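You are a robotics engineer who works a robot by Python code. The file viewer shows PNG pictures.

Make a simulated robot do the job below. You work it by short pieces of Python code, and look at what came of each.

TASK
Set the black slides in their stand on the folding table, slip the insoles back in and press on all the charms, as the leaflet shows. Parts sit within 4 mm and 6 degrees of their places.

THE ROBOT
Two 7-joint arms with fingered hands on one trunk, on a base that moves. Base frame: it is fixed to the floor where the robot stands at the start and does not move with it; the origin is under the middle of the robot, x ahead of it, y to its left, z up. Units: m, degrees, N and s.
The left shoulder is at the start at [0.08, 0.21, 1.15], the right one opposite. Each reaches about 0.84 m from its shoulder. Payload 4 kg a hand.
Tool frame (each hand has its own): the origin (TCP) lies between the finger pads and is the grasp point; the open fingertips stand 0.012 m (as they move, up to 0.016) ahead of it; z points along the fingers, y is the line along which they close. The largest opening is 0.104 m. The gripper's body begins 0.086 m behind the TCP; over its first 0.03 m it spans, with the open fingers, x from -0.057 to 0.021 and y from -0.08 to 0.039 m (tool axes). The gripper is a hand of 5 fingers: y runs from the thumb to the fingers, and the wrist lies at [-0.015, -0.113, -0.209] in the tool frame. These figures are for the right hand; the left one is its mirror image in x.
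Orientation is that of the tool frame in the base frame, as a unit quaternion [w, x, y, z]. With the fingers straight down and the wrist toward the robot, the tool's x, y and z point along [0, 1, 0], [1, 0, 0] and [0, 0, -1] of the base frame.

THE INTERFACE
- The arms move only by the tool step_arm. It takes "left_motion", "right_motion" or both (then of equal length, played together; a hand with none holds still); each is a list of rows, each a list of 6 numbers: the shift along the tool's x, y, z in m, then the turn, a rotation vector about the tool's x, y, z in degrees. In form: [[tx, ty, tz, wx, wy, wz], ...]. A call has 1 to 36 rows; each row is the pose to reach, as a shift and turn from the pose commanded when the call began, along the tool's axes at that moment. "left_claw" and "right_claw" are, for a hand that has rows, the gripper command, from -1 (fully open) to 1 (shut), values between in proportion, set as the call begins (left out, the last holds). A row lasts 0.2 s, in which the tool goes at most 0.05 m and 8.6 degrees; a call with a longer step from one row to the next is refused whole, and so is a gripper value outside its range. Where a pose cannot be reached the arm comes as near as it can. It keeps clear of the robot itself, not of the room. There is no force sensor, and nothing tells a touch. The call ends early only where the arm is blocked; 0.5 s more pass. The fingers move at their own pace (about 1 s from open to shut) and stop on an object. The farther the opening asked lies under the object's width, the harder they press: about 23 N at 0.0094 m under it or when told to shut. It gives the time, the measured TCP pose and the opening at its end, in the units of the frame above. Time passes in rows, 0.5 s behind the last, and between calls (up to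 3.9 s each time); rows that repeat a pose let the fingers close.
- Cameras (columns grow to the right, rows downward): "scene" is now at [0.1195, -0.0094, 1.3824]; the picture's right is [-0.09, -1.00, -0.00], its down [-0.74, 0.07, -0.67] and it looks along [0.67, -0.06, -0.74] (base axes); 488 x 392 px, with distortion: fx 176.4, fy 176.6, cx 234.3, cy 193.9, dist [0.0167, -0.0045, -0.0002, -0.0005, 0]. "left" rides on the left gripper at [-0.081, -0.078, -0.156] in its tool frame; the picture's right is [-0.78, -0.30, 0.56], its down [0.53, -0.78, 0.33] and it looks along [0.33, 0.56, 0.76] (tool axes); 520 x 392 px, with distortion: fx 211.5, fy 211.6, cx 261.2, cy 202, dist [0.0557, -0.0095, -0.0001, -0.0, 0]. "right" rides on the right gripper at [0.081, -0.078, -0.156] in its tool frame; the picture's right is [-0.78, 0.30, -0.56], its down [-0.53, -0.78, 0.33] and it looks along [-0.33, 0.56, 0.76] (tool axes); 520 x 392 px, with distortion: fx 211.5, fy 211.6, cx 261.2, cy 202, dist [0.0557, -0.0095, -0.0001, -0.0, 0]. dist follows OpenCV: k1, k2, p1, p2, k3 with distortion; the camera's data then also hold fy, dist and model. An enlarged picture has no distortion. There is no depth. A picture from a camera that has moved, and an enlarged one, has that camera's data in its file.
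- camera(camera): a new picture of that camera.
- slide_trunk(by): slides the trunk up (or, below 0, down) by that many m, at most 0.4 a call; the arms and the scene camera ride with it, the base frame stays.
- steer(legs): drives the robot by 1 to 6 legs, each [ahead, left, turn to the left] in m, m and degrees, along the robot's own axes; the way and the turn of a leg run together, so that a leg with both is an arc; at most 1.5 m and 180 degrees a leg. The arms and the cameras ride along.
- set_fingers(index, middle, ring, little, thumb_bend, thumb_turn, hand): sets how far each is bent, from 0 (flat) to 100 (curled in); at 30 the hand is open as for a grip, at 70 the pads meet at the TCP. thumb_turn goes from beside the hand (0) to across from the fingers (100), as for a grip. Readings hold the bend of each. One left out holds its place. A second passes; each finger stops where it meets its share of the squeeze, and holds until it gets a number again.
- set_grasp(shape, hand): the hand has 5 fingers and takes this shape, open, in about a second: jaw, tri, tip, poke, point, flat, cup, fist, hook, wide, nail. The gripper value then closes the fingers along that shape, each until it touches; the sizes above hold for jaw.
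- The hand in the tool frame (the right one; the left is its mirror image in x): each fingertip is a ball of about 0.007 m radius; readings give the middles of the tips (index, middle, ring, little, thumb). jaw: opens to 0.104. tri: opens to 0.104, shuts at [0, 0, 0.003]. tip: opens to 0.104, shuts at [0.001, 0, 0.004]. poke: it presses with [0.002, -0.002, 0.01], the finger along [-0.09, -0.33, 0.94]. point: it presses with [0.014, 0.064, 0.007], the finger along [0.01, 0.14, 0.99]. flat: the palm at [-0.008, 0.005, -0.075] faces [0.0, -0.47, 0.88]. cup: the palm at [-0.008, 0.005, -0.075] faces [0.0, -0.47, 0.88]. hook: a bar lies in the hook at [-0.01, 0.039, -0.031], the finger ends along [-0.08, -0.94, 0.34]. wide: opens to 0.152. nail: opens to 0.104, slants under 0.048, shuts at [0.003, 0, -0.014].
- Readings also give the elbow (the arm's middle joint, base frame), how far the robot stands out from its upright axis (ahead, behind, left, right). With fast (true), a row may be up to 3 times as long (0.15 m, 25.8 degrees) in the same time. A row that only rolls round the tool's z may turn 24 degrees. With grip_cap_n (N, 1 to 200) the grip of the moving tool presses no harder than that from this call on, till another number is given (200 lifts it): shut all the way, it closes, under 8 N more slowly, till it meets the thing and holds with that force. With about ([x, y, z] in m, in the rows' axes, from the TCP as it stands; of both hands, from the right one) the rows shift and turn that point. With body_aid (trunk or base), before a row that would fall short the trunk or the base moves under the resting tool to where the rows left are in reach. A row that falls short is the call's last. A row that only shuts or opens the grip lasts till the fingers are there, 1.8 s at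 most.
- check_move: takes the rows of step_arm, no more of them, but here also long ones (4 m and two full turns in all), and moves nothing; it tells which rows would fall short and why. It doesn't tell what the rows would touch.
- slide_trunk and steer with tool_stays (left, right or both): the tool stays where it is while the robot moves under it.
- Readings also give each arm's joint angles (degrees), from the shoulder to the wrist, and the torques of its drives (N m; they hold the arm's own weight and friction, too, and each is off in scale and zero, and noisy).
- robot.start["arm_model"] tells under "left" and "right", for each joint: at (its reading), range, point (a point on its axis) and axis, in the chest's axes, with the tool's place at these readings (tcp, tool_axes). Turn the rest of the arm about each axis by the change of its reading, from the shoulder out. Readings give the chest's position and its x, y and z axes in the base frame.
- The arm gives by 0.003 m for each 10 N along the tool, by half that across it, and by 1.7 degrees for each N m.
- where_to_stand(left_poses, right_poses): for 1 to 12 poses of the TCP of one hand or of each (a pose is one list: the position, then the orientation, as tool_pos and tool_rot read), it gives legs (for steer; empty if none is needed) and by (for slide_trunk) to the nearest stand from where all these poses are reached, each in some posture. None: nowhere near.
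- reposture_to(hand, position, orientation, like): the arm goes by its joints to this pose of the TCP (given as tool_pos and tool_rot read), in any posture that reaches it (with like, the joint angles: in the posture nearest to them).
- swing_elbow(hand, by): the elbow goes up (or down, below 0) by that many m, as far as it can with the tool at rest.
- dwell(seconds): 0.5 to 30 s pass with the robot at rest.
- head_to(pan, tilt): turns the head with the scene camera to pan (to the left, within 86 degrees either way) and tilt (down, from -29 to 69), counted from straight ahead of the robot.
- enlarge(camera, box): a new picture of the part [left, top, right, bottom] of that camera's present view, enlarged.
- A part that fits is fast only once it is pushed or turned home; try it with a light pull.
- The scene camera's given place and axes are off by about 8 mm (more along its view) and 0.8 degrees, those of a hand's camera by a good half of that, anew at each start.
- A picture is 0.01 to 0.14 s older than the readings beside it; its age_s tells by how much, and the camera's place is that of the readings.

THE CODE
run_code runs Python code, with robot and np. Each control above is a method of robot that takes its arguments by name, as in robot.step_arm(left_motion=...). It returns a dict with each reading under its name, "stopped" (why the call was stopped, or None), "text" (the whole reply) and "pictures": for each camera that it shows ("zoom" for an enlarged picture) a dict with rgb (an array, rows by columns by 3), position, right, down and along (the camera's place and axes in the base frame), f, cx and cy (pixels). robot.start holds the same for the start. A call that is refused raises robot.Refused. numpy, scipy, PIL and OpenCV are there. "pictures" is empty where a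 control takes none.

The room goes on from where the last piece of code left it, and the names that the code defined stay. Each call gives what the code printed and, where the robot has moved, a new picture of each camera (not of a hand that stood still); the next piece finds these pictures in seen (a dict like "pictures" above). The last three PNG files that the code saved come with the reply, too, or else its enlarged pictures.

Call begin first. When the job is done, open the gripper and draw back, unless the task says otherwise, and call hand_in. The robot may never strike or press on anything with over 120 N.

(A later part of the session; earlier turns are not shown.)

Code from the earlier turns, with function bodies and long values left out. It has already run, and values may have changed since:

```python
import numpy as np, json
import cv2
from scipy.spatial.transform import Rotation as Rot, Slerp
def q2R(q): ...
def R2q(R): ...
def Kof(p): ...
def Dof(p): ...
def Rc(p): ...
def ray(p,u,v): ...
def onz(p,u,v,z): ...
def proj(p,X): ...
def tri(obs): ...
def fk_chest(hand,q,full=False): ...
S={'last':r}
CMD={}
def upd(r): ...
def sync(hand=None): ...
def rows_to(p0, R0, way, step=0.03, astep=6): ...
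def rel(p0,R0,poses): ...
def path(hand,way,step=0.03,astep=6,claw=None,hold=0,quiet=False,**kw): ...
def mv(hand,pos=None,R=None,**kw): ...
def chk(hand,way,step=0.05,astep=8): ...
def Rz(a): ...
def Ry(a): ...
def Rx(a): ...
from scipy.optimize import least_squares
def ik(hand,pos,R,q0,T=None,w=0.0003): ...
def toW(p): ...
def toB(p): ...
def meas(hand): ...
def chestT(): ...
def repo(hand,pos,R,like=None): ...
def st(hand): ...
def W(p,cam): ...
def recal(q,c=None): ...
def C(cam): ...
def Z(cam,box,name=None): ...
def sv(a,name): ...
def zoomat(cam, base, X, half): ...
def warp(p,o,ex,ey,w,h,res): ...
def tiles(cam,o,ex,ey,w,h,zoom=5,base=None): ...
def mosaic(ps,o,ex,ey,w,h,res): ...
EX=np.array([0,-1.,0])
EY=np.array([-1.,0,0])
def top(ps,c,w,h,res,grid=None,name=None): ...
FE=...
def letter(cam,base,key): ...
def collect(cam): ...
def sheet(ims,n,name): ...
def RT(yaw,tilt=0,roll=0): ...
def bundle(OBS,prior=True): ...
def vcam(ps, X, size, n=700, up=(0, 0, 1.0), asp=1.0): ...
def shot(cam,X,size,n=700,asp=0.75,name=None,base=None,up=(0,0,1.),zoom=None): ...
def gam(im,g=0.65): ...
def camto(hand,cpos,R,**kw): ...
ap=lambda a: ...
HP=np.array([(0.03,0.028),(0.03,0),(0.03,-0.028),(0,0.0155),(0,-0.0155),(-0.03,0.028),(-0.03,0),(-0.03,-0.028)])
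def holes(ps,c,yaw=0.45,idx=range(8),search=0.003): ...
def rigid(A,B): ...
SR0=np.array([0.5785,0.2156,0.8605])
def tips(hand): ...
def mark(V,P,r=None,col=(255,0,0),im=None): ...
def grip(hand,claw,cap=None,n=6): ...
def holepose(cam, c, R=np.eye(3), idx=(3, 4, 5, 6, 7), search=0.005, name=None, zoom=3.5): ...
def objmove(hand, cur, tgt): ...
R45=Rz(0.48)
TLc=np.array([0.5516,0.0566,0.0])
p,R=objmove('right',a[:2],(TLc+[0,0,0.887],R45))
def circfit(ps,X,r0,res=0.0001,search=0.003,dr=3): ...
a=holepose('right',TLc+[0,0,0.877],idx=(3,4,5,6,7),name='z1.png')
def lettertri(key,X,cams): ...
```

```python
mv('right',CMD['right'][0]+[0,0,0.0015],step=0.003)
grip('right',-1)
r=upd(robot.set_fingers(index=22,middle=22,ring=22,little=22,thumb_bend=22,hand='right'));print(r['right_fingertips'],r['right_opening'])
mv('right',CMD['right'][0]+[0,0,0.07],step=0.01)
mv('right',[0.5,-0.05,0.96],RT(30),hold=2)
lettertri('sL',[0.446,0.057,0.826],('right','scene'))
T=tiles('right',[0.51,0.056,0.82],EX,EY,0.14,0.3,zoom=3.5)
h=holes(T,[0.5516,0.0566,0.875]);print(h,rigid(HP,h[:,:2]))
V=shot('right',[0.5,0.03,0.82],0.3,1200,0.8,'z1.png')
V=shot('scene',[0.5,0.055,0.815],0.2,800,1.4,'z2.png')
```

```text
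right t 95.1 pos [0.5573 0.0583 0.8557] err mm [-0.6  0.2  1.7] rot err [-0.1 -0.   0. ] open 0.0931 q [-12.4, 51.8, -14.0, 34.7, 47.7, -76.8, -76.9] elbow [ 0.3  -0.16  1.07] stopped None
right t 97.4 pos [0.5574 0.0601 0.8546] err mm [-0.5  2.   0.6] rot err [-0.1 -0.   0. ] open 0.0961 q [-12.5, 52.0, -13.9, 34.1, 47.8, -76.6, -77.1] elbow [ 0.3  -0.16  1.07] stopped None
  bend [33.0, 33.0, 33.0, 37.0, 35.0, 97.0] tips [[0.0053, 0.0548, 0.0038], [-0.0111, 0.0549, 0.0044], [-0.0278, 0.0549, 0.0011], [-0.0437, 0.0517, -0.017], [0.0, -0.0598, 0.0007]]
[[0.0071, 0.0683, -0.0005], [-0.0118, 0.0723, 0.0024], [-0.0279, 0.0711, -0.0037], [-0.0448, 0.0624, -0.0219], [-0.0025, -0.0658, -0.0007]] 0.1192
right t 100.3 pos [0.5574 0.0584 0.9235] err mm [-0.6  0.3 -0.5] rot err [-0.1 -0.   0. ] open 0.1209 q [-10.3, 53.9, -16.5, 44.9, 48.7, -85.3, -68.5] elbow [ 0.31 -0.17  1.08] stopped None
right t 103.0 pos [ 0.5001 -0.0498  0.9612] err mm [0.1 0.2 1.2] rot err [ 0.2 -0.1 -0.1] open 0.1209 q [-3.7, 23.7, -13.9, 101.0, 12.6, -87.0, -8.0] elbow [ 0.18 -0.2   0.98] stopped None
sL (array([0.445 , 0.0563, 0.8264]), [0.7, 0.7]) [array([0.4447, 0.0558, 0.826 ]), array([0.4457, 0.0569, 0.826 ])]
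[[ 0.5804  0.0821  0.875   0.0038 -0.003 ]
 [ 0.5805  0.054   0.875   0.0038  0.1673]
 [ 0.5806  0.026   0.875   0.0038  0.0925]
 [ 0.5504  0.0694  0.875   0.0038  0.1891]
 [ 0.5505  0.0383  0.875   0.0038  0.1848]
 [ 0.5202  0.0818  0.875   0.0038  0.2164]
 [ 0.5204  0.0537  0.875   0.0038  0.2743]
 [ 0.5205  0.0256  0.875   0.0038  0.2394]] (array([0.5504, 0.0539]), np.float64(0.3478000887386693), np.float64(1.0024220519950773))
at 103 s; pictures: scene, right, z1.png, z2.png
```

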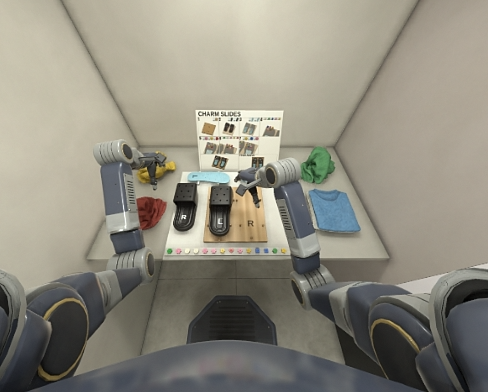

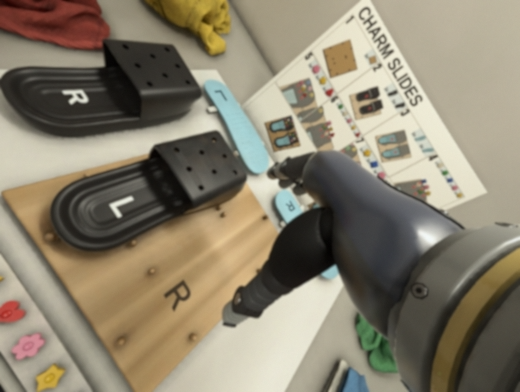

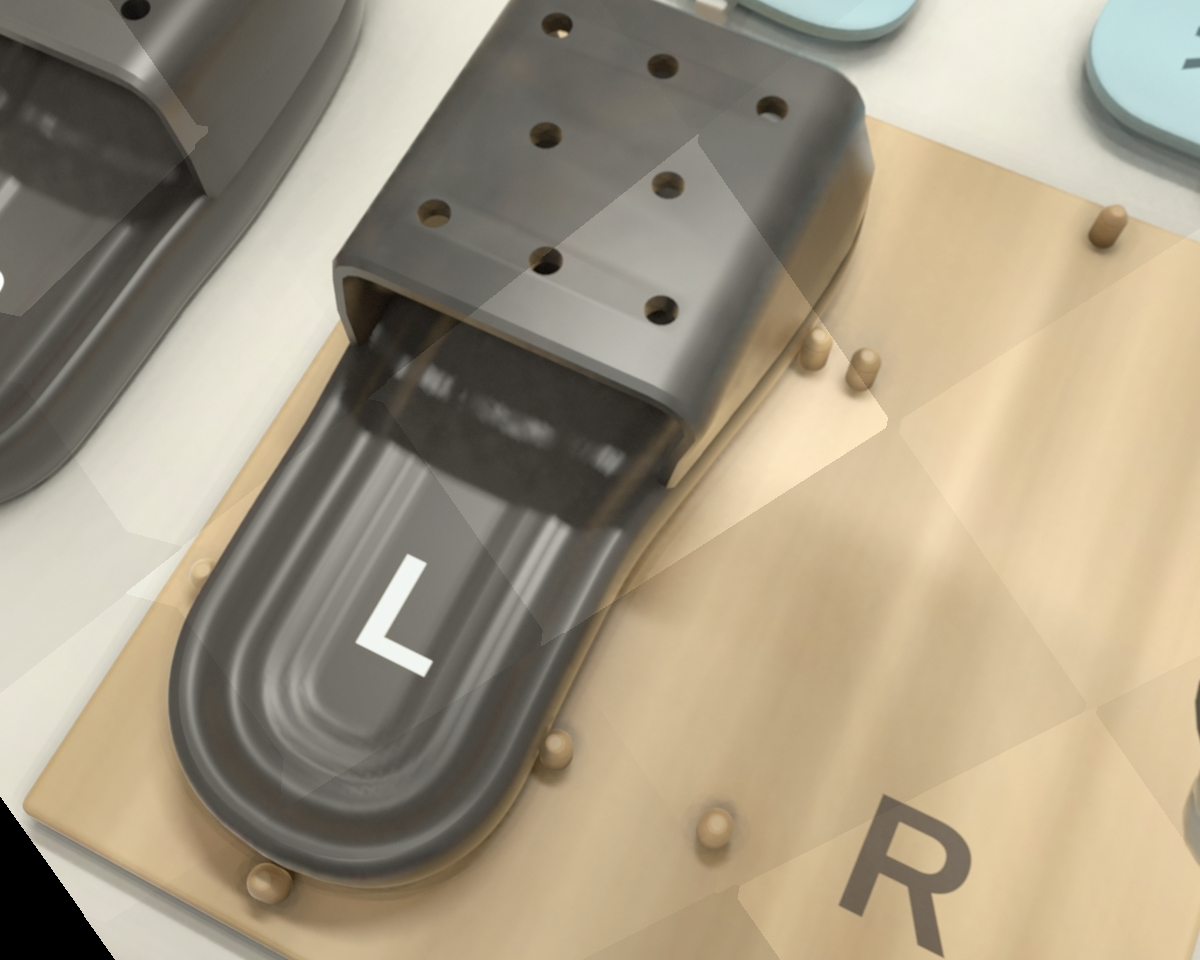

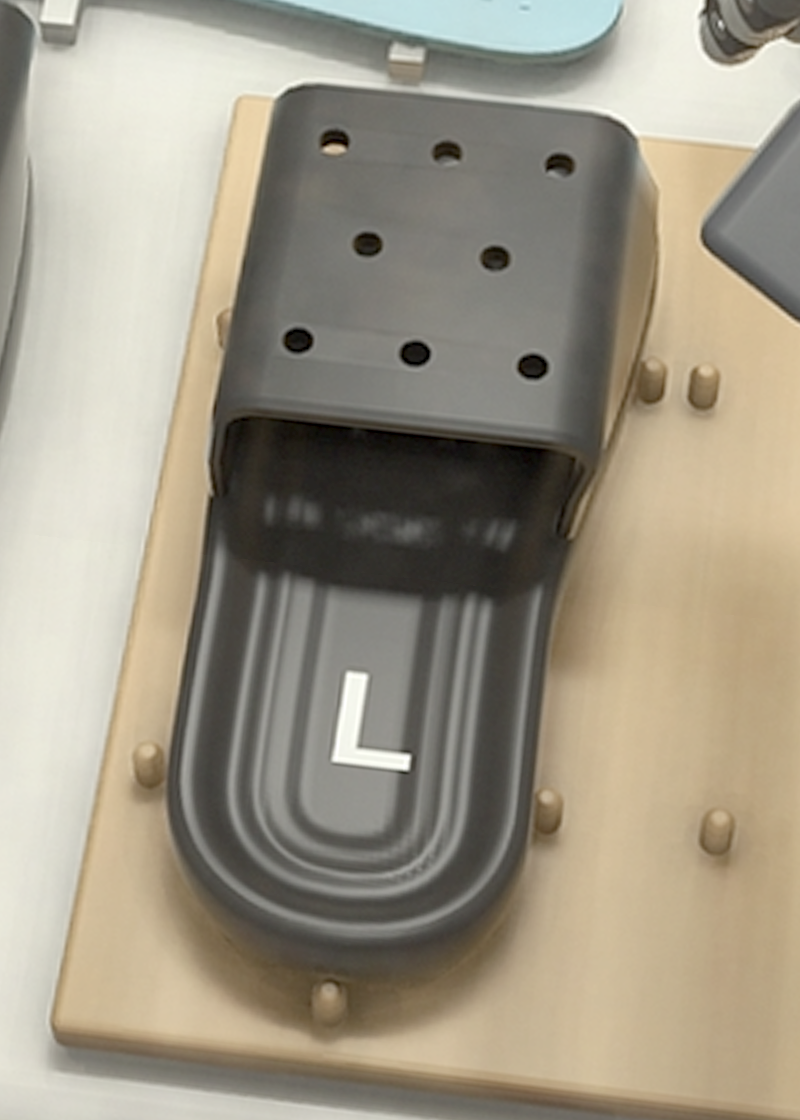

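```python
mv('right',[0.42,-0.28,1.0],RT(10))
r=upd(robot.set_fingers(index=22,middle=22,ring=22,little=22,thumb_bend=22,hand='left'));print(r['left_fingertips'],r['left_opening'])
a=holepose('scene',SR0,zoom=6,idx=range(8))
RGl=RT(-90+0.48);g=np.array([SR0[0]-0.030,SR0[1]+0.0005,0.841])
chk('left',[(g+[0,0,0.1],RGl),(g,RGl)])
mv('left',g+[0,0,0.10],RGl)
a=holepose('scene',SR0,zoom=6,idx=(3,4,5,6,7))
mv('left',g+[0,0,0.045],RGl,hold=2)
a=holepose('left',SR0,idx=(3,4,5,6,7),name='z1.png')
```

```text
right t 105.8 pos [ 0.419  -0.2803  0.9993] err mm [-1.  -0.3 -0.7] rot err [-0.1  0.1  0.3] open 0.1209 q [21.6, 16.3, 4.0, 121.5, 20.3, -105.3, -24.7] elbow [ 0.14 -0.23  0.98] stopped None
[[-0.0085, 0.0696, -0.0019], [0.0108, 0.0728, 0.0023], [0.0287, 0.0699, -0.0038], [0.0447, 0.0617, -0.0237], [0.0015, -0.0657, -0.0005]] 0.1202
scene level fit [0.5773 0.2151 0.8631] yaw 0.47 res 0.10 | free [0.5769 0.2149 0.8635] yaw,roll,pitch [ 0.47 -0.06  0.06] res 0.11 [0.02, 0.11, 0.2, 0.23, 0.23, 0.27, 0.26, 0.26]
every row is in reach
left fingertips at the last pose, as now bent (base frame): [[0.746, 0.131, 0.844], [0.765, 0.13, 0.84], [0.782, 0.135, 0.846], [0.797, 0.146, 0.865], [0.734, 0.266, 0.843]]
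left t 110.1 pos [0.5497 0.2156 0.9408] err mm [ 1.2 -0.5 -0.2] rot err [ 0.1 -0.1 -0.2] open 0.1214 q [19.7, 48.9, -12.8, 56.8, 48.3, -106.7, -87.8] elbow [0.28 0.29 1.06] stopped None
scene level fit [0.5774 0.2151 0.863 ] yaw 0.54 res 0.07 | free [0.5777 0.2153 0.8625] yaw,roll,pitch [ 0.49 -0.05 -0.23] res 0.05 [0.25, 0.24, 0.25, 0.22, 0.23]
left t 111.1 pos [0.5501 0.2161 0.8865] err mm [ 1.6 -0.   0.5] rot err [ 0.2 -0.  -0.1] open 0.1214 q [19.7, 45.9, -13.5, 51.1, 46.8, -100.0, -93.5] elbow [0.27 0.28 1.04] stopped None
left level fit [0.5771 0.2164 0.8606] yaw 0.63 res 0.22 | free [0.5773 0.2161 0.8602] yaw,roll,pitch [ 0.39 -0.61  0.24] res 0.15 [0.15, 0.51, 0.64, 0.55, 0.4]
at 111 s; pictures: scene, right, left, z1.png
```

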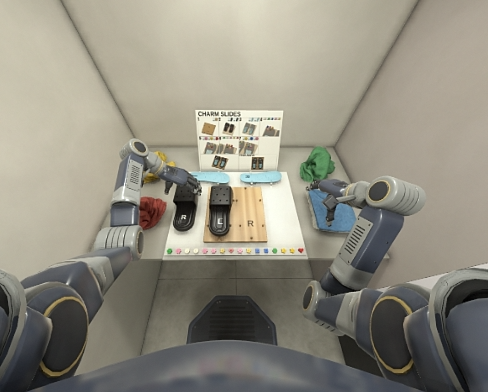

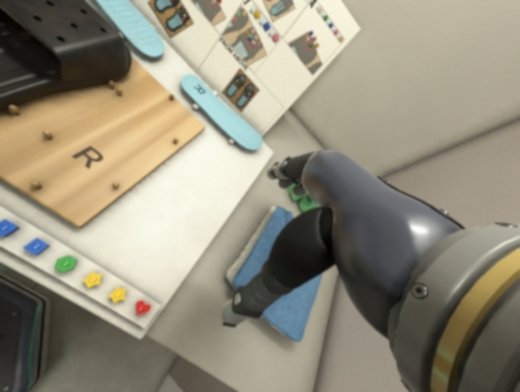

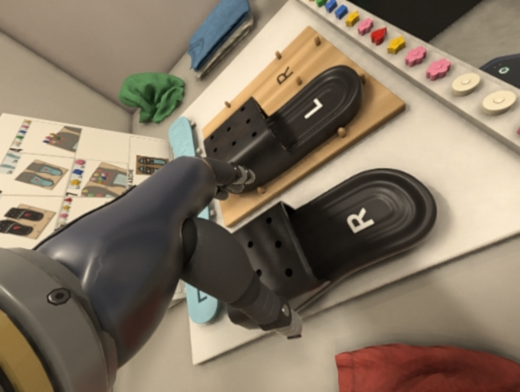

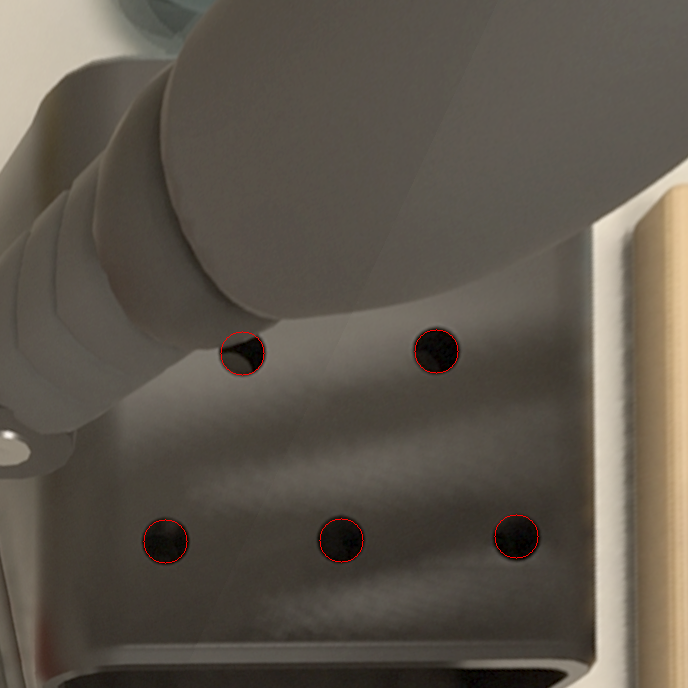

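```python
g=np.array([0.549,0.2165,0.841])
mv('left',g,RGl,step=0.01,hold=2)
a=holepose('scene',SR0,zoom=6,idx=(5,6,7))
grip('left',1,20,10)
mv('left',g+[0,0,0.025],RGl,step=0.005,hold=2)
def slidepose(cams,c,key,off,idx=(5,6,7),R=np.eye(3),search=0.004):
    c=np.array(c,float);obs=[]
    for cam in cams:
        T=tiles(cam,c-[0.015,0,0],EX,EY,0.075,0.05,zoom=3.5 if cam!='scene' else 6);o=recal(T[0])['position']
        for i in idx:
            P,r,s=circfit(T,c+R@np.r_[HP[i],0],0.0037,search=search)
            if s>0.05: obs.append((np.r_[HP[i],0],o,P,1 if cam!='scene' else .5))
        FE[key]=((c+R@off).tolist(),)+FE[key][1:];l=letter(cam,T[0],key)
        if l: obs.append((np.array(off),o,l['P'],1 if cam!='scene' else .5))
    def f(x):
        Rr=Rot.from_rotvec(x[3:]).as_matrix();out=[]
        for A,o,P,w in obs:
            X=x[:3]+Rr@A;Y=o+(X-o)*(P[2]-o[2])/(X[2]-o[2]);out+=list((Y-P)[:2]*1000*w)
        return np.r_[out,x[3:5]*3]
    s=least_squares(f,np.r_[c,0,0,0],loss='soft_l1',f_scale=0.3)
    print(cams,len(obs),s.x[:3],'roll,pitch,yaw',np.round(np.degrees(s.x[3:]),2),'res',np.round(np.abs(s.fun).max(),2))
    return s.x[:3],Rot.from_rotvec(s.x[3:]).as_matrix()
offR=np.array([-0.1014,0.0,-0.0495]);offL=np.array([-0.1054,0.002,-0.0497])
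a=slidepose(['left'],SR0+[0,0,0.025],'sR',offR,idx=(4,5,6,7))
b=slidepose(['scene'],SR0+[0,0,0.025],'sR',offR,idx=(3,4,5,6,7))
```

```text
left t 112.5 pos [0.5488 0.2144 0.8406] err mm [-0.2 -2.1 -0.4] rot err [ 0.1 -0.  -0.1] open 0.1214 q [19.2, 44.6, -13.8, 44.5, 46.2, -94.0, -98.5] elbow [0.26 0.28 1.04] stopped None
scene level fit [0.5765 0.2146 0.8639] yaw 0.10 res 0.10 | free [0.5821 0.2182 0.8563] yaw,roll,pitch [ 1.72  2.34 -0.77] res 0.10 [0.23, 0.2, 0.02]
left t 115.1 pos [0.5491 0.2145 0.8408] err mm [ 0.1 -2.  -0.2] rot err [ 0.2 -0.   0.1] open 0.0871 q [19.2, 44.6, -13.8, 44.5, 46.1, -94.0, -98.4] elbow [0.26 0.28 1.04] stopped None
  bend [38.0, 37.0, 37.0, 42.0, 35.0, 98.0] tips [[-0.0054, 0.0484, 0.0034], [0.0108, 0.0503, 0.0042], [0.0279, 0.0503, 0.0], [0.0415, 0.0471, -0.0143], [0.0002, -0.055, 0.0022]]
left t 116.6 pos [0.5496 0.2157 0.8664] err mm [ 0.6 -0.8  0.4] rot err [ 0.1 -0.  -0.1] open 0.0871 q [19.4, 45.3, -13.5, 48.1, 46.4, -97.3, -95.8] elbow [0.27 0.28 1.04] stopped None
['left'] 4 [0.5783 0.2191 0.8875] roll,pitch,yaw [ 0.54 -0.41  0.98] res 0.1
['scene'] 3 [0.5765 0.2164 0.8904] roll,pitch,yaw [ 0.25 -0.15  0.42] res 0.01
at 117 s; pictures: scene, left, 512_zoom.png, 514_zoom.png, 515_zoom.png
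```

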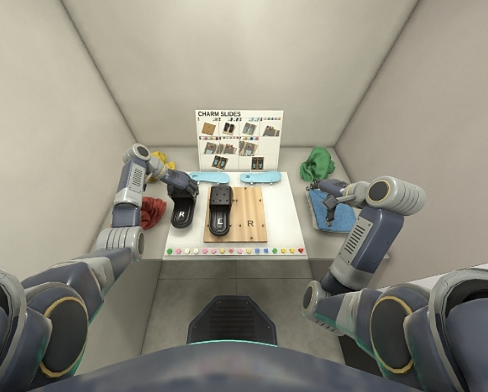

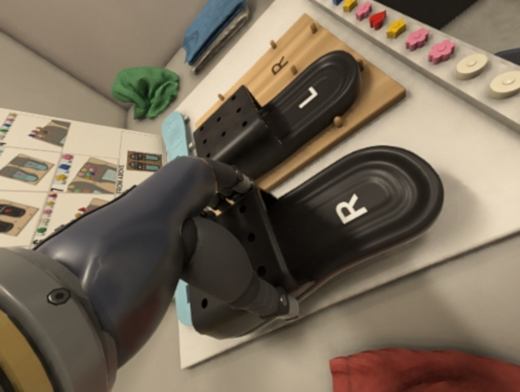

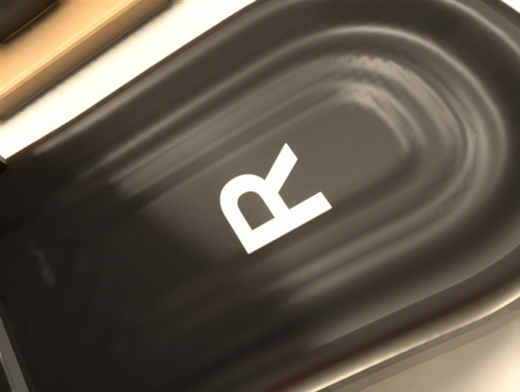

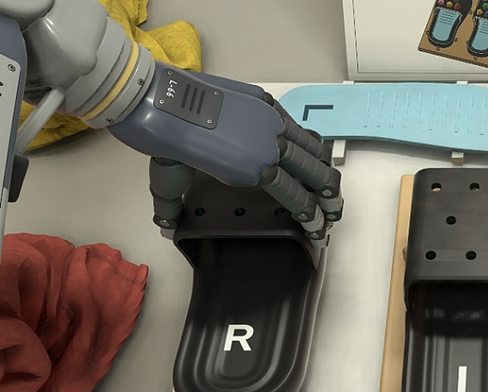

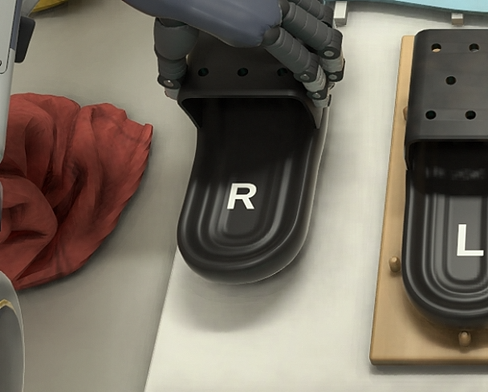

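```python
TRc=np.array([0.5525,-0.0734,0.])
p,R=objmove('left',a,(np.array([0.565,0.216,0.975]),R45));mv('left',p,R,step=0.015)
p2=p+[TRc[0]-0.565,TRc[1]-0.216,0]
chk('left',[(p2,R),(p2-[0,0,0.1],R)])
mv('left',p2,R,step=0.02)
mv('left',p2-[0,0,0.06],R,step=0.012,hold=2)
a=slidepose(['left'],TRc+[0,0,0.915],'sR',offR,idx=(5,6,7))
b=slidepose(['scene'],TRc+[0,0,0.915],'sR',offR,idx=(5,6,7))
b=slidepose(['left','right','scene'],TRc+[0,0,0.915],'sR',offR,idx=(5,6,7))
V=shot('scene',[0.5,-0.06,0.84],0.25,900,1.2,'z2.png')
```

```text
left t 118.3 pos [0.5356 0.2127 0.9539] err mm [ 0.1 -0.8  0.1] rot err [ 0.1 -0.  -0. ] open 0.0871 q [19.9, 47.5, -11.7, 61.5, 48.7, -110.0, -85.5] elbow [0.27 0.29 1.05] stopped None
every row is in reach
left fingertips at the last pose, as now bent (base frame): [[0.761, -0.142, 0.852], [0.778, -0.14, 0.852], [0.794, -0.138, 0.856], [0.809, -0.132, 0.869], [0.752, -0.038, 0.852]]
left t 122.2 pos [ 0.5256 -0.0773  0.9545] err mm [ 2.6 -1.4  0.7] rot err [-0.3 -0.2 -0. ] open 0.0871 q [-11.7, 49.1, -17.9, 59.7, 46.9, -87.7, -57.9] elbow [0.29 0.17 1.06] stopped None
left t 123.7 pos [ 0.5239 -0.0757  0.8949] err mm [0.8 0.2 1.1] rot err [-0.2 -0.1 -0. ] open 0.087 q [-12.1, 45.1, -18.1, 54.4, 46.5, -80.6, -63.6] elbow [0.28 0.18 1.04] stopped None
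['left'] 4 [ 0.5521 -0.0714  0.9164] roll,pitch,yaw [-0.12  0.41  1.32] res 0.09
['scene'] 4 [ 0.5489 -0.0727  0.9209] roll,pitch,yaw [ 1.48 -0.53  2.26] res 0.09
['left', 'right', 'scene'] 12 [ 0.5528 -0.0721  0.9154] roll,pitch,yaw [-0.29  0.71  1.11] res 1.35
at 124 s; pictures: scene, left, z2.png
```

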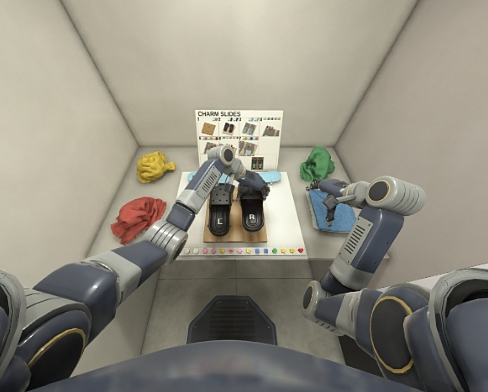

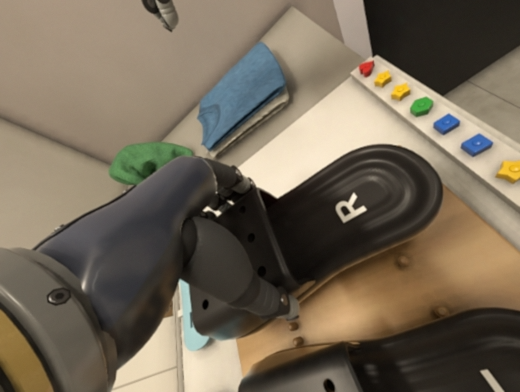

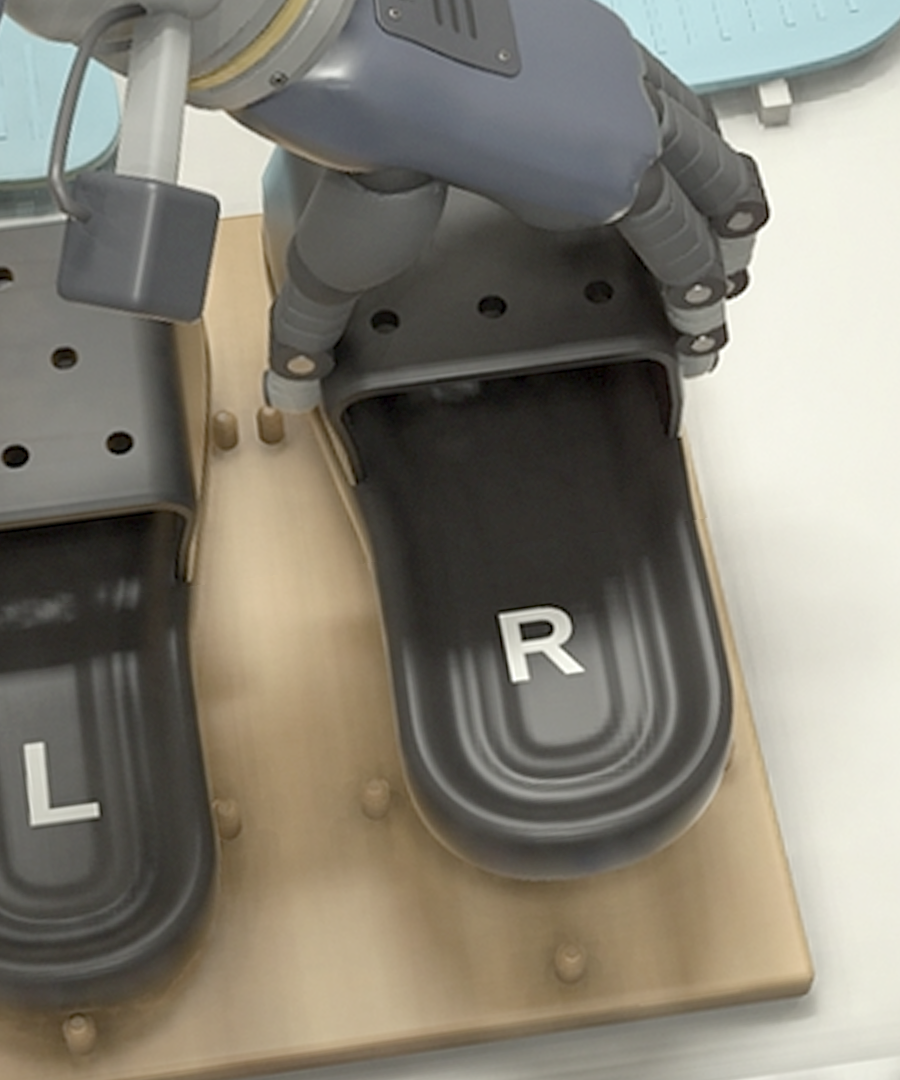

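```python
p,R=objmove('left',b,(TRc+[0,0,0.893],R45));mv('left',p,R,step=0.008,hold=2)
b=slidepose(['left','right','scene'],TRc+[0,0,0.893],'sR',offR,idx=(5,6,7))
p,R=objmove('left',b,(TRc+[0,0,0.8835],R45));mv('left',p,R,step=0.003,hold=2)
b=slidepose(['left','right','scene'],TRc+[0,0,0.8835],'sR',offR,idx=(5,6,7))
V=shot('scene',[0.5,-0.06,0.84],0.25,900,1.2,'z2.png')
```

```text
left t 124.8 pos [ 0.5235 -0.0779  0.8714] err mm [ 0.6 -1.1  0.5] rot err [-0.3  0.1  0.1] open 0.0871 q [-12.6, 44.3, -18.1, 51.4, 46.6, -77.5, -66.6] elbow [0.27 0.18 1.04] stopped None
['left', 'right', 'scene'] 11 [ 0.5526 -0.0737  0.892 ] roll,pitch,yaw [0.57 0.1  0.85] res 1.63
left t 126.1 pos [ 0.5238 -0.0775  0.8633] err mm [ 0.9 -1.   0.9] rot err [ 0.1 -0.1  0.1] open 0.0871 q [-12.6, 43.8, -18.1, 50.4, 46.9, -76.4, -68.3] elbow [0.27 0.18 1.04] stopped None
['left', 'right', 'scene'] 10 [ 0.5524 -0.0733  0.8844] roll,pitch,yaw [ 0.26 -0.29  0.22] res 1.52
at 126 s; pictures: scene, left, z2.png
```

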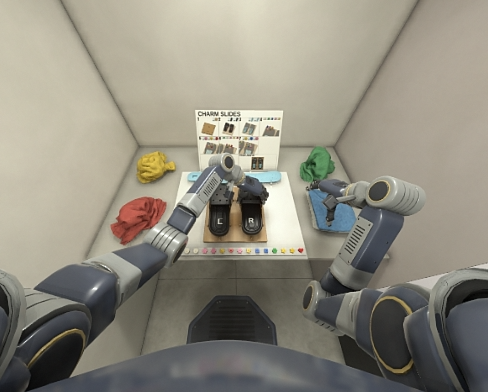

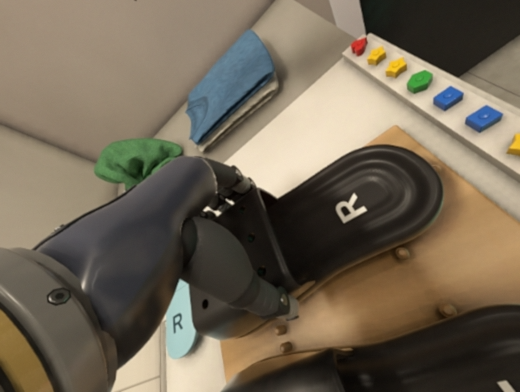

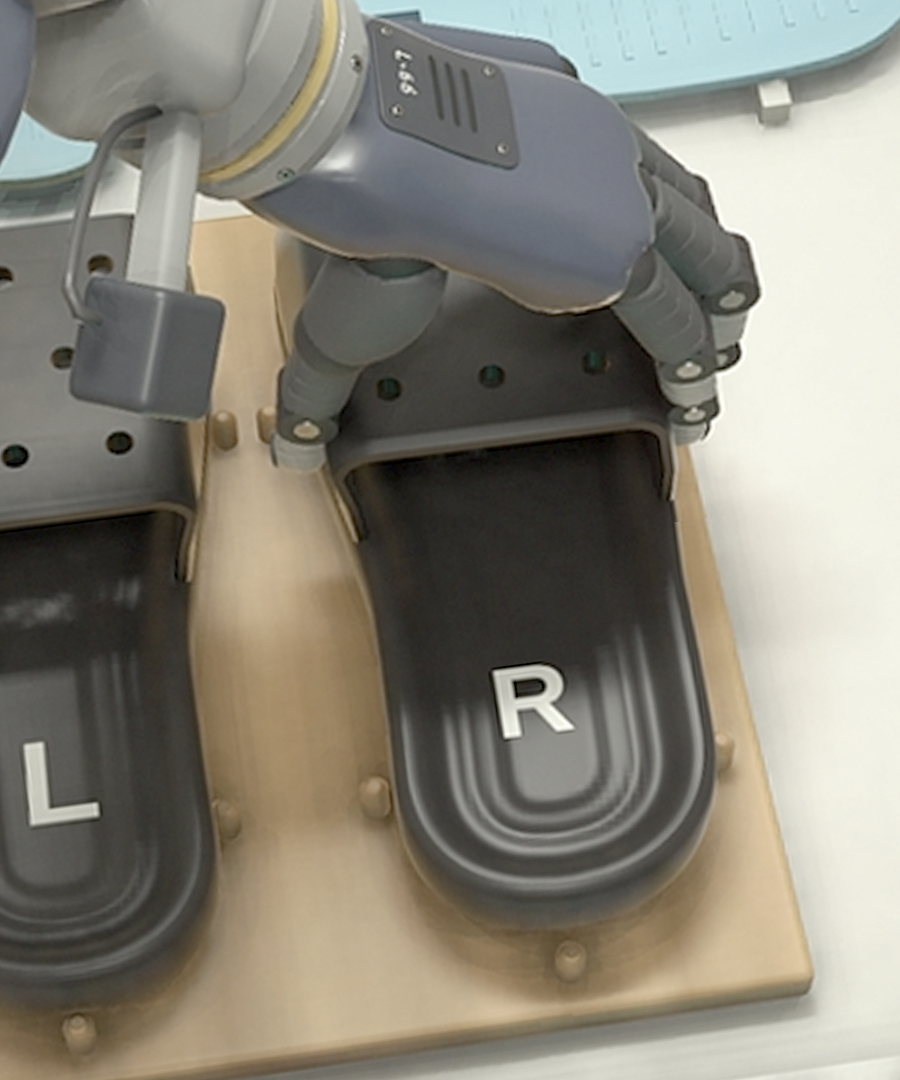

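```python
mv('left',CMD['left'][0]+[0,0,-0.0095],step=0.003,hold=2)
b=slidepose(['left','right','scene'],TRc+[0,0,0.8755],'sR',offR,idx=(5,6,7))
r=upd(robot.set_fingers(index=24,middle=24,ring=24,little=24,thumb_bend=24,hand='left'));print(r['left_fingertips'],r['left_opening'])
r=upd(robot.dwell(seconds=0.5));print(r['left_fingertips'],r['left_opening'])
mv('left',CMD['left'][0]+[0,0,0.08],step=0.01)
mv('left',[0.5,0.12,0.97],RT(-30),hold=2)
b=slidepose(['left','right','scene'],TRc+[0,0,0.8755],'sR',offR,idx=range(8))
b=slidepose(['left','right','scene'],TLc+[0,-0.002,0.8755],'sL',offL,idx=range(8))
V=shot('scene',[0.52,-0.01,0.82],0.32,1100,1.0,'z2.png')
```

```text
left t 127.4 pos [ 0.5243 -0.0783  0.8564] err mm [ 1.4 -1.8  3.5] rot err [ 0.2 -0.3  0.1] open 0.0868 q [-12.9, 43.8, -18.1, 48.9, 46.9, -75.3, -69.1] elbow [0.27 0.18 1.04] stopped None
['left', 'right', 'scene'] 10 [ 0.5534 -0.0733  0.8764] roll,pitch,yaw [ 0.8  -0.65 -0.34] res 1.12
[[-0.0076, 0.0642, 0.0012], [0.0111, 0.0692, 0.0023], [0.0284, 0.0686, -0.0025], [0.042, 0.0558, -0.0185], [0.004, -0.0652, -0.0012]] 0.1147
[[-0.0075, 0.0658, 0.0001], [0.0111, 0.0692, 0.0023], [0.0284, 0.0686, -0.0025], [0.0447, 0.0606, -0.0222], [0.004, -0.0646, -0.0007]] 0.1157
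left t 131.2 pos [ 0.5228 -0.0765  0.935 ] err mm [-0.   0.1  2.1] rot err [-0.  -0.1  0.2] open 0.1157 q [-11.9, 47.3, -17.7, 58.7, 46.5, -85.5, -60.8] elbow [0.28 0.18 1.05] stopped None
left t 134.4 pos [0.4994 0.1175 0.9698] err mm [-0.6 -2.5 -0.2] rot err [ 0.  -0.1 -0.1] open 0.1157 q [3.7, 23.4, -9.7, 103.7, 17.8, -91.5, -17.5] elbow [0.18 0.22 0.98] stopped None
['left', 'right', 'scene'] 27 [ 0.5529 -0.0743  0.8775] roll,pitch,yaw [ 0.07 -0.19 -0.84] res 0.88
['left', 'right', 'scene'] 24 [0.5504 0.0557 0.8775] roll,pitch,yaw [-0.03 -0.11  0.41] res 1.21
at 134 s; pictures: scene, left, z2.png
```

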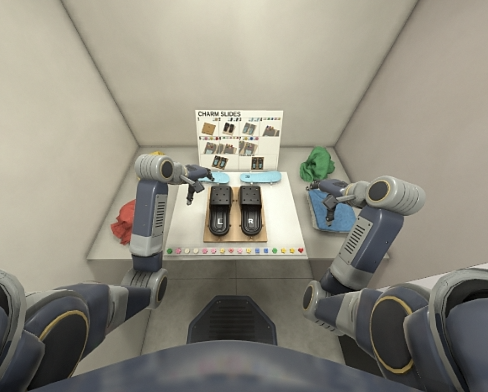

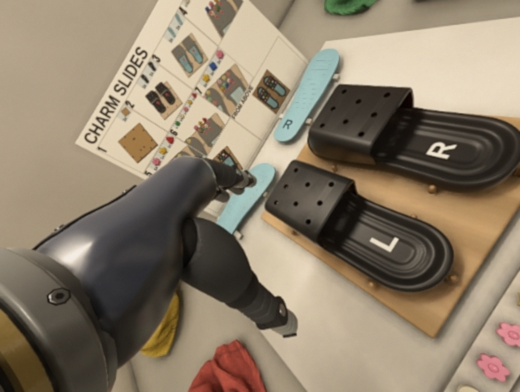

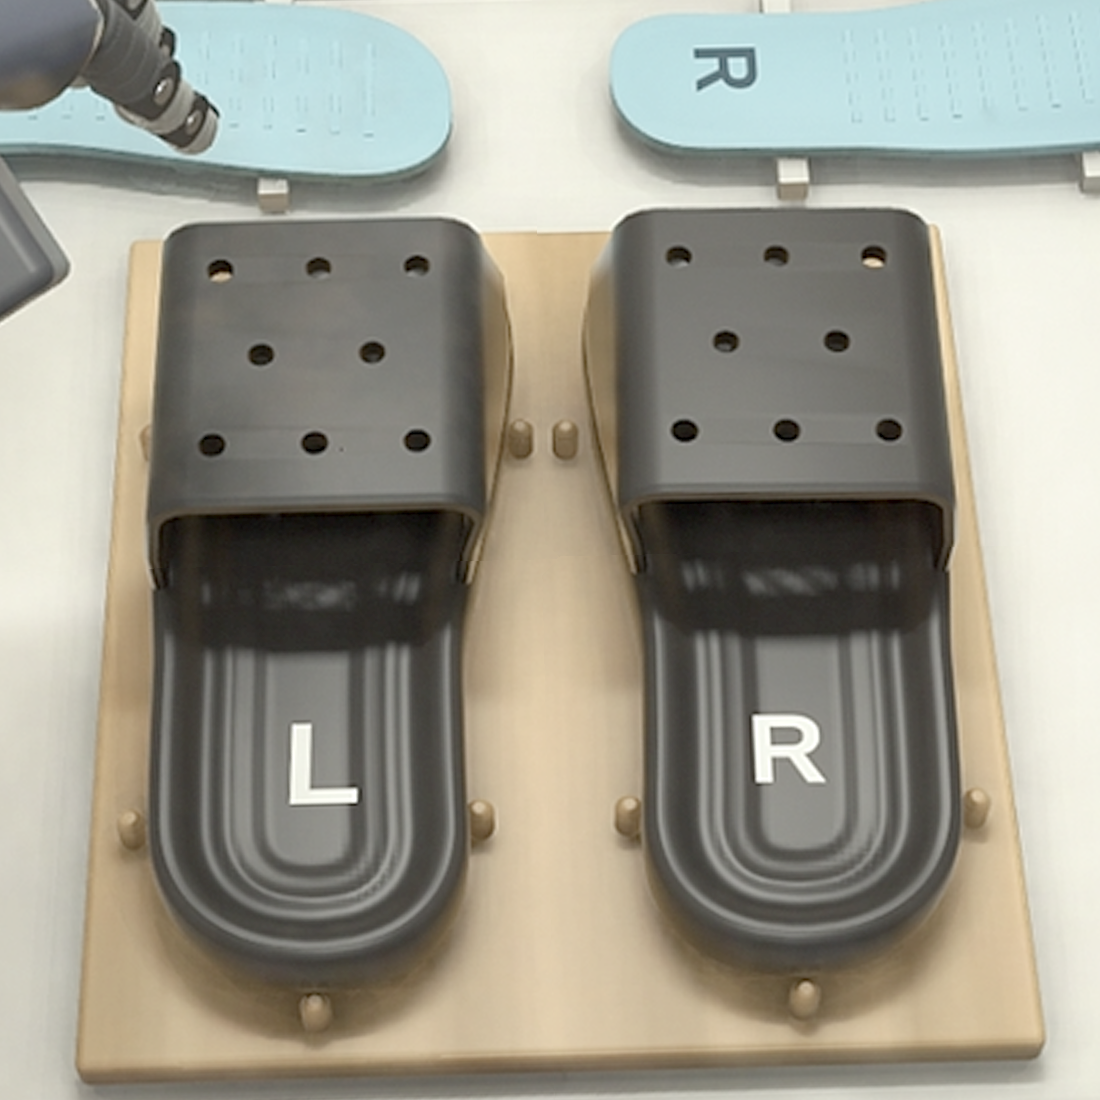

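```python
upd(robot.set_grasp(shape='tri',hand='right'));print(S['last']['right_fingertips'],S['last']['right_bend'])
mv('left',[0.45,0.27,1.0],RT(0))
mv('right',[0.62,-0.17,0.97],RT(15,10),hold=2)
TI=tiles('right',[0.72,-0.14,0.81],EX,EY,0.25,0.12,zoom=4)
top(TI,[0.72,-0.14,0.8095],0.26,0.13,0.0002,0.02,'z1.png')
Va=shot('right',[0.73,-0.06,0.80],0.16,1000,0.7,'z2.png')
Vb=shot('scene',[0.73,-0.06,0.80],0.16,1000,0.7,'z3.png')
```

```text
[[0.0089, 0.0589, 0.0031], [-0.0086, 0.0589, 0.0038], [-0.0254, -0.0069, -0.052], [-0.0363, -0.009, -0.0572], [0.0003, -0.0585, 0.0019]] [31.0, 30.0, 93.0, 93.0, 34.0, 97.0]
left t 137.1 pos [0.4496 0.2687 1.001 ] err mm [-0.4 -1.3  1. ] rot err [ 0. -0. -0.] open 0.1156 q [15.7, 18.1, 0.0, 118.9, 9.5, -100.7, -10.8] elbow [0.15 0.23 0.98] stopped None
right t 139.5 pos [ 0.6205 -0.1698  0.9706] err mm [0.5 0.2 0.6] rot err [0.2 0.1 0.1] open 0.0978 q [5.3, 31.9, -4.5, 85.3, 14.5, -71.4, -14.2] elbow [ 0.22 -0.22  1.01] stopped None
at 144 s; pictures: scene, right, left, z1.png, z2.png, z3.png
```

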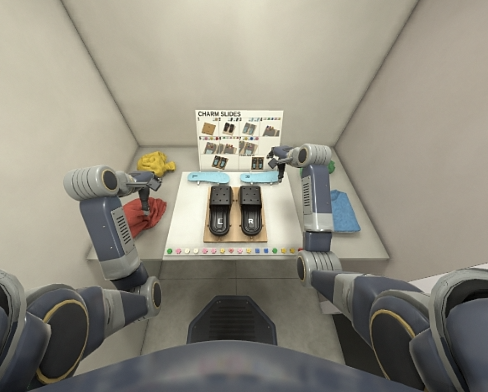

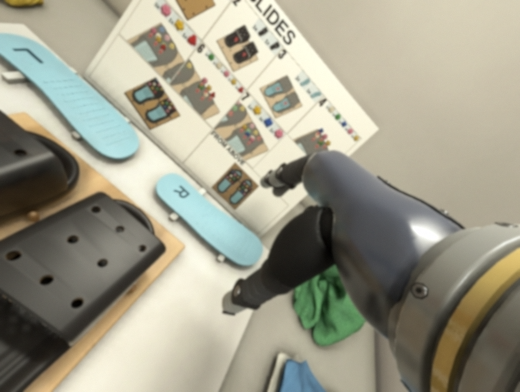

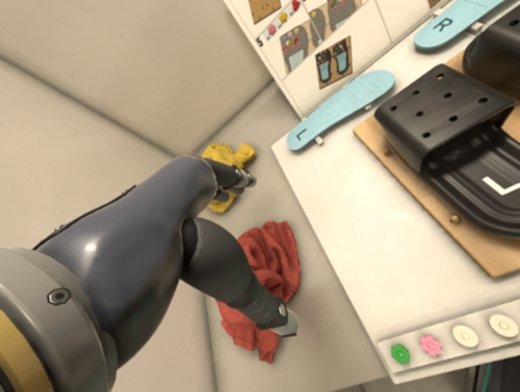

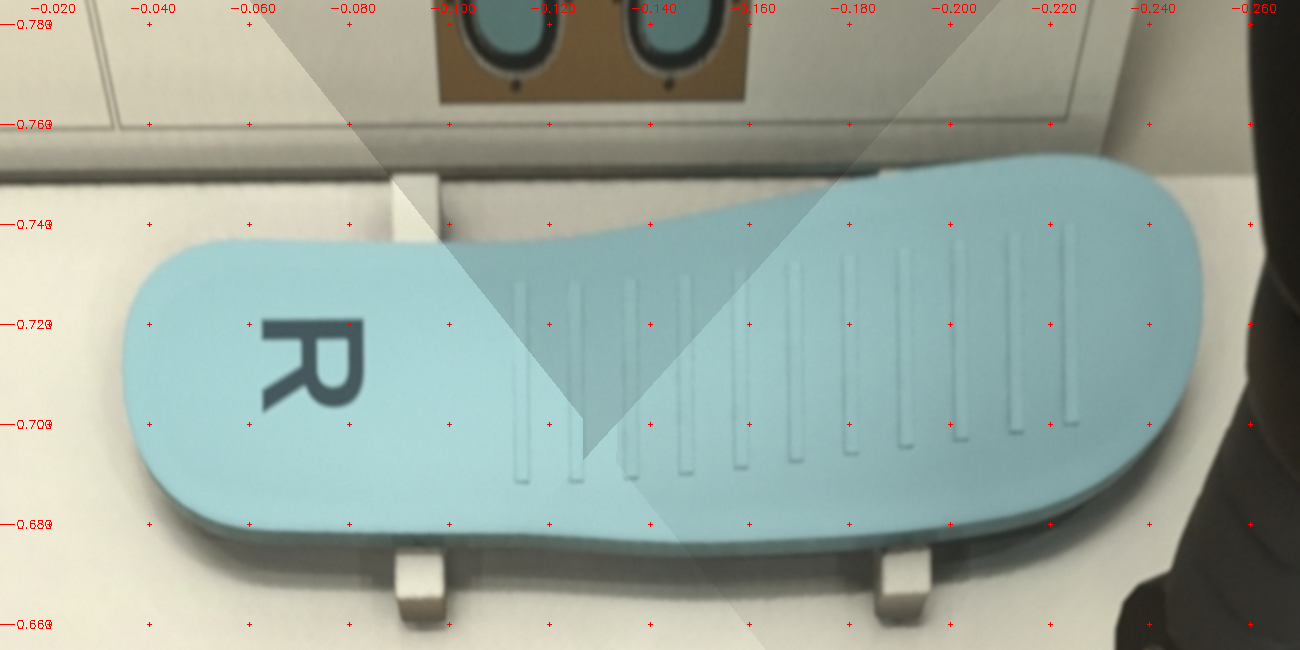

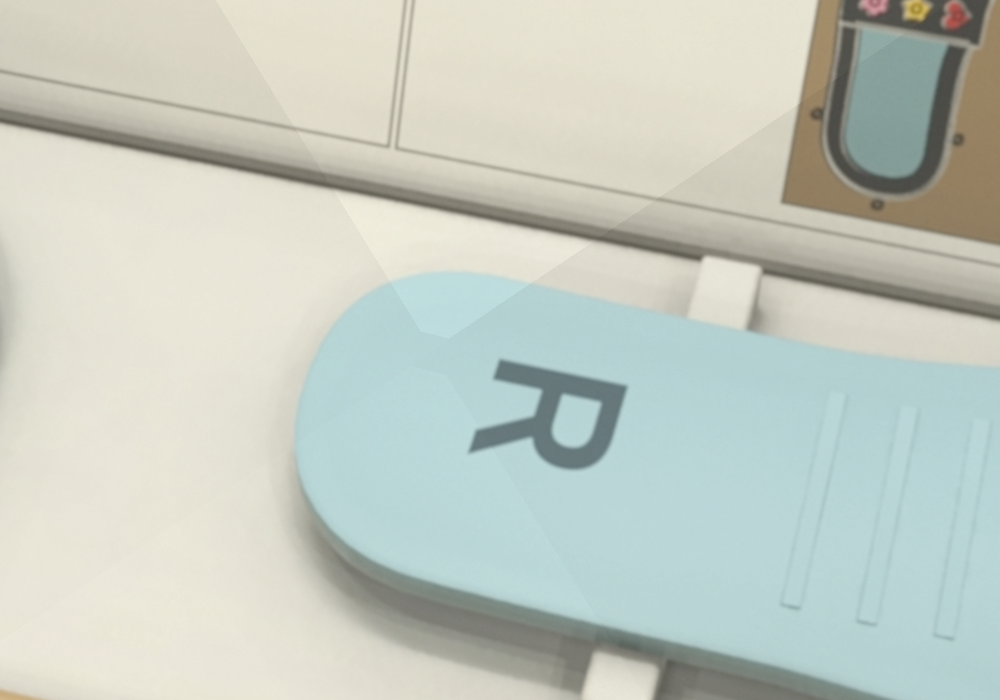

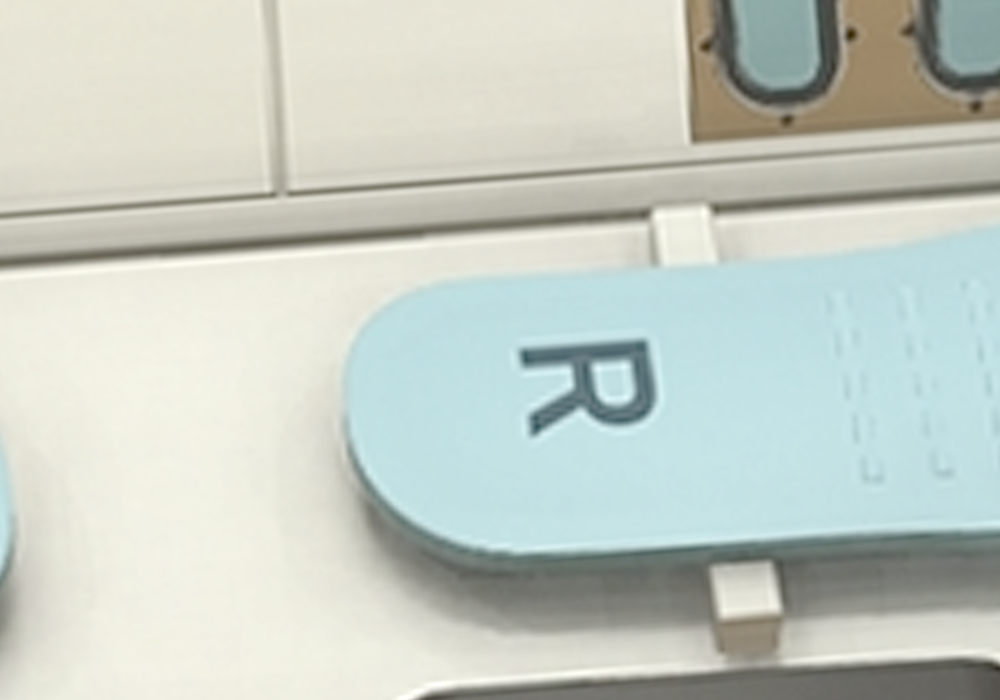

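```python
print(tri([(Va,398,148),(Vb,287,194)]),tri([(Va,782,202),(Vb,692,142)]),tri([(Va,703,256),(Vb,651,207)]))
print(onz(Va,596,648,0.802),onz(Vb,712,563,0.802),recal(TI[0])['position'])
mv('right',[0.52,-0.17,0.95],RT(15,10))
camto('right',[0.36,-0.072,1.06],RT(20,0))
TF=tiles('right',[0.45,-0.073,0.826],EX,EY,0.11,0.16,zoom=4)
sv(gam(top(TF,[0.45,-0.073,0.828],0.12,0.16,0.00015,0.01)),'z1.png')
Vc=shot('left',[0.46,0.056,0.83],0.16,1100,0.7,'z2.png')
Vd=shot('right',[0.46,0.056,0.83],0.16,1100,0.7,'z3.png')
```

```text
(array([ 0.7761, -0.0289,  0.7908]), [0.2, 0.2]) (array([ 0.7786, -0.0969,  0.794 ]), [0.2, 0.2]) (array([ 0.7561, -0.0874,  0.8025]), [0.4, 0.4])
[ 0.6789 -0.0884  0.802 ] [ 0.6809 -0.0883  0.802 ] [ 0.493  -0.1245  1.1122]
right t 147.4 pos [ 0.5203 -0.1692  0.9512] err mm [0.3 0.8 1.2] rot err [0.2 0.1 0.1] open 0.0978 q [6.8, 12.9, -4.3, 106.6, 14.1, -74.0, -15.3] elbow [ 0.13 -0.22  0.97] stopped None
right t 148.9 pos [ 0.4609 -0.1201  0.9043] err mm [-0.1  1.3  0.3] rot err [ 0.2 -0.1  0. ] open 0.0978 q [1.5, 6.8, -9.0, 108.3, 8.7, -78.6, -11.1] elbow [ 0.1  -0.21  0.97] stopped None
at 155 s; pictures: scene, right, z1.png, z2.png, z3.png
```

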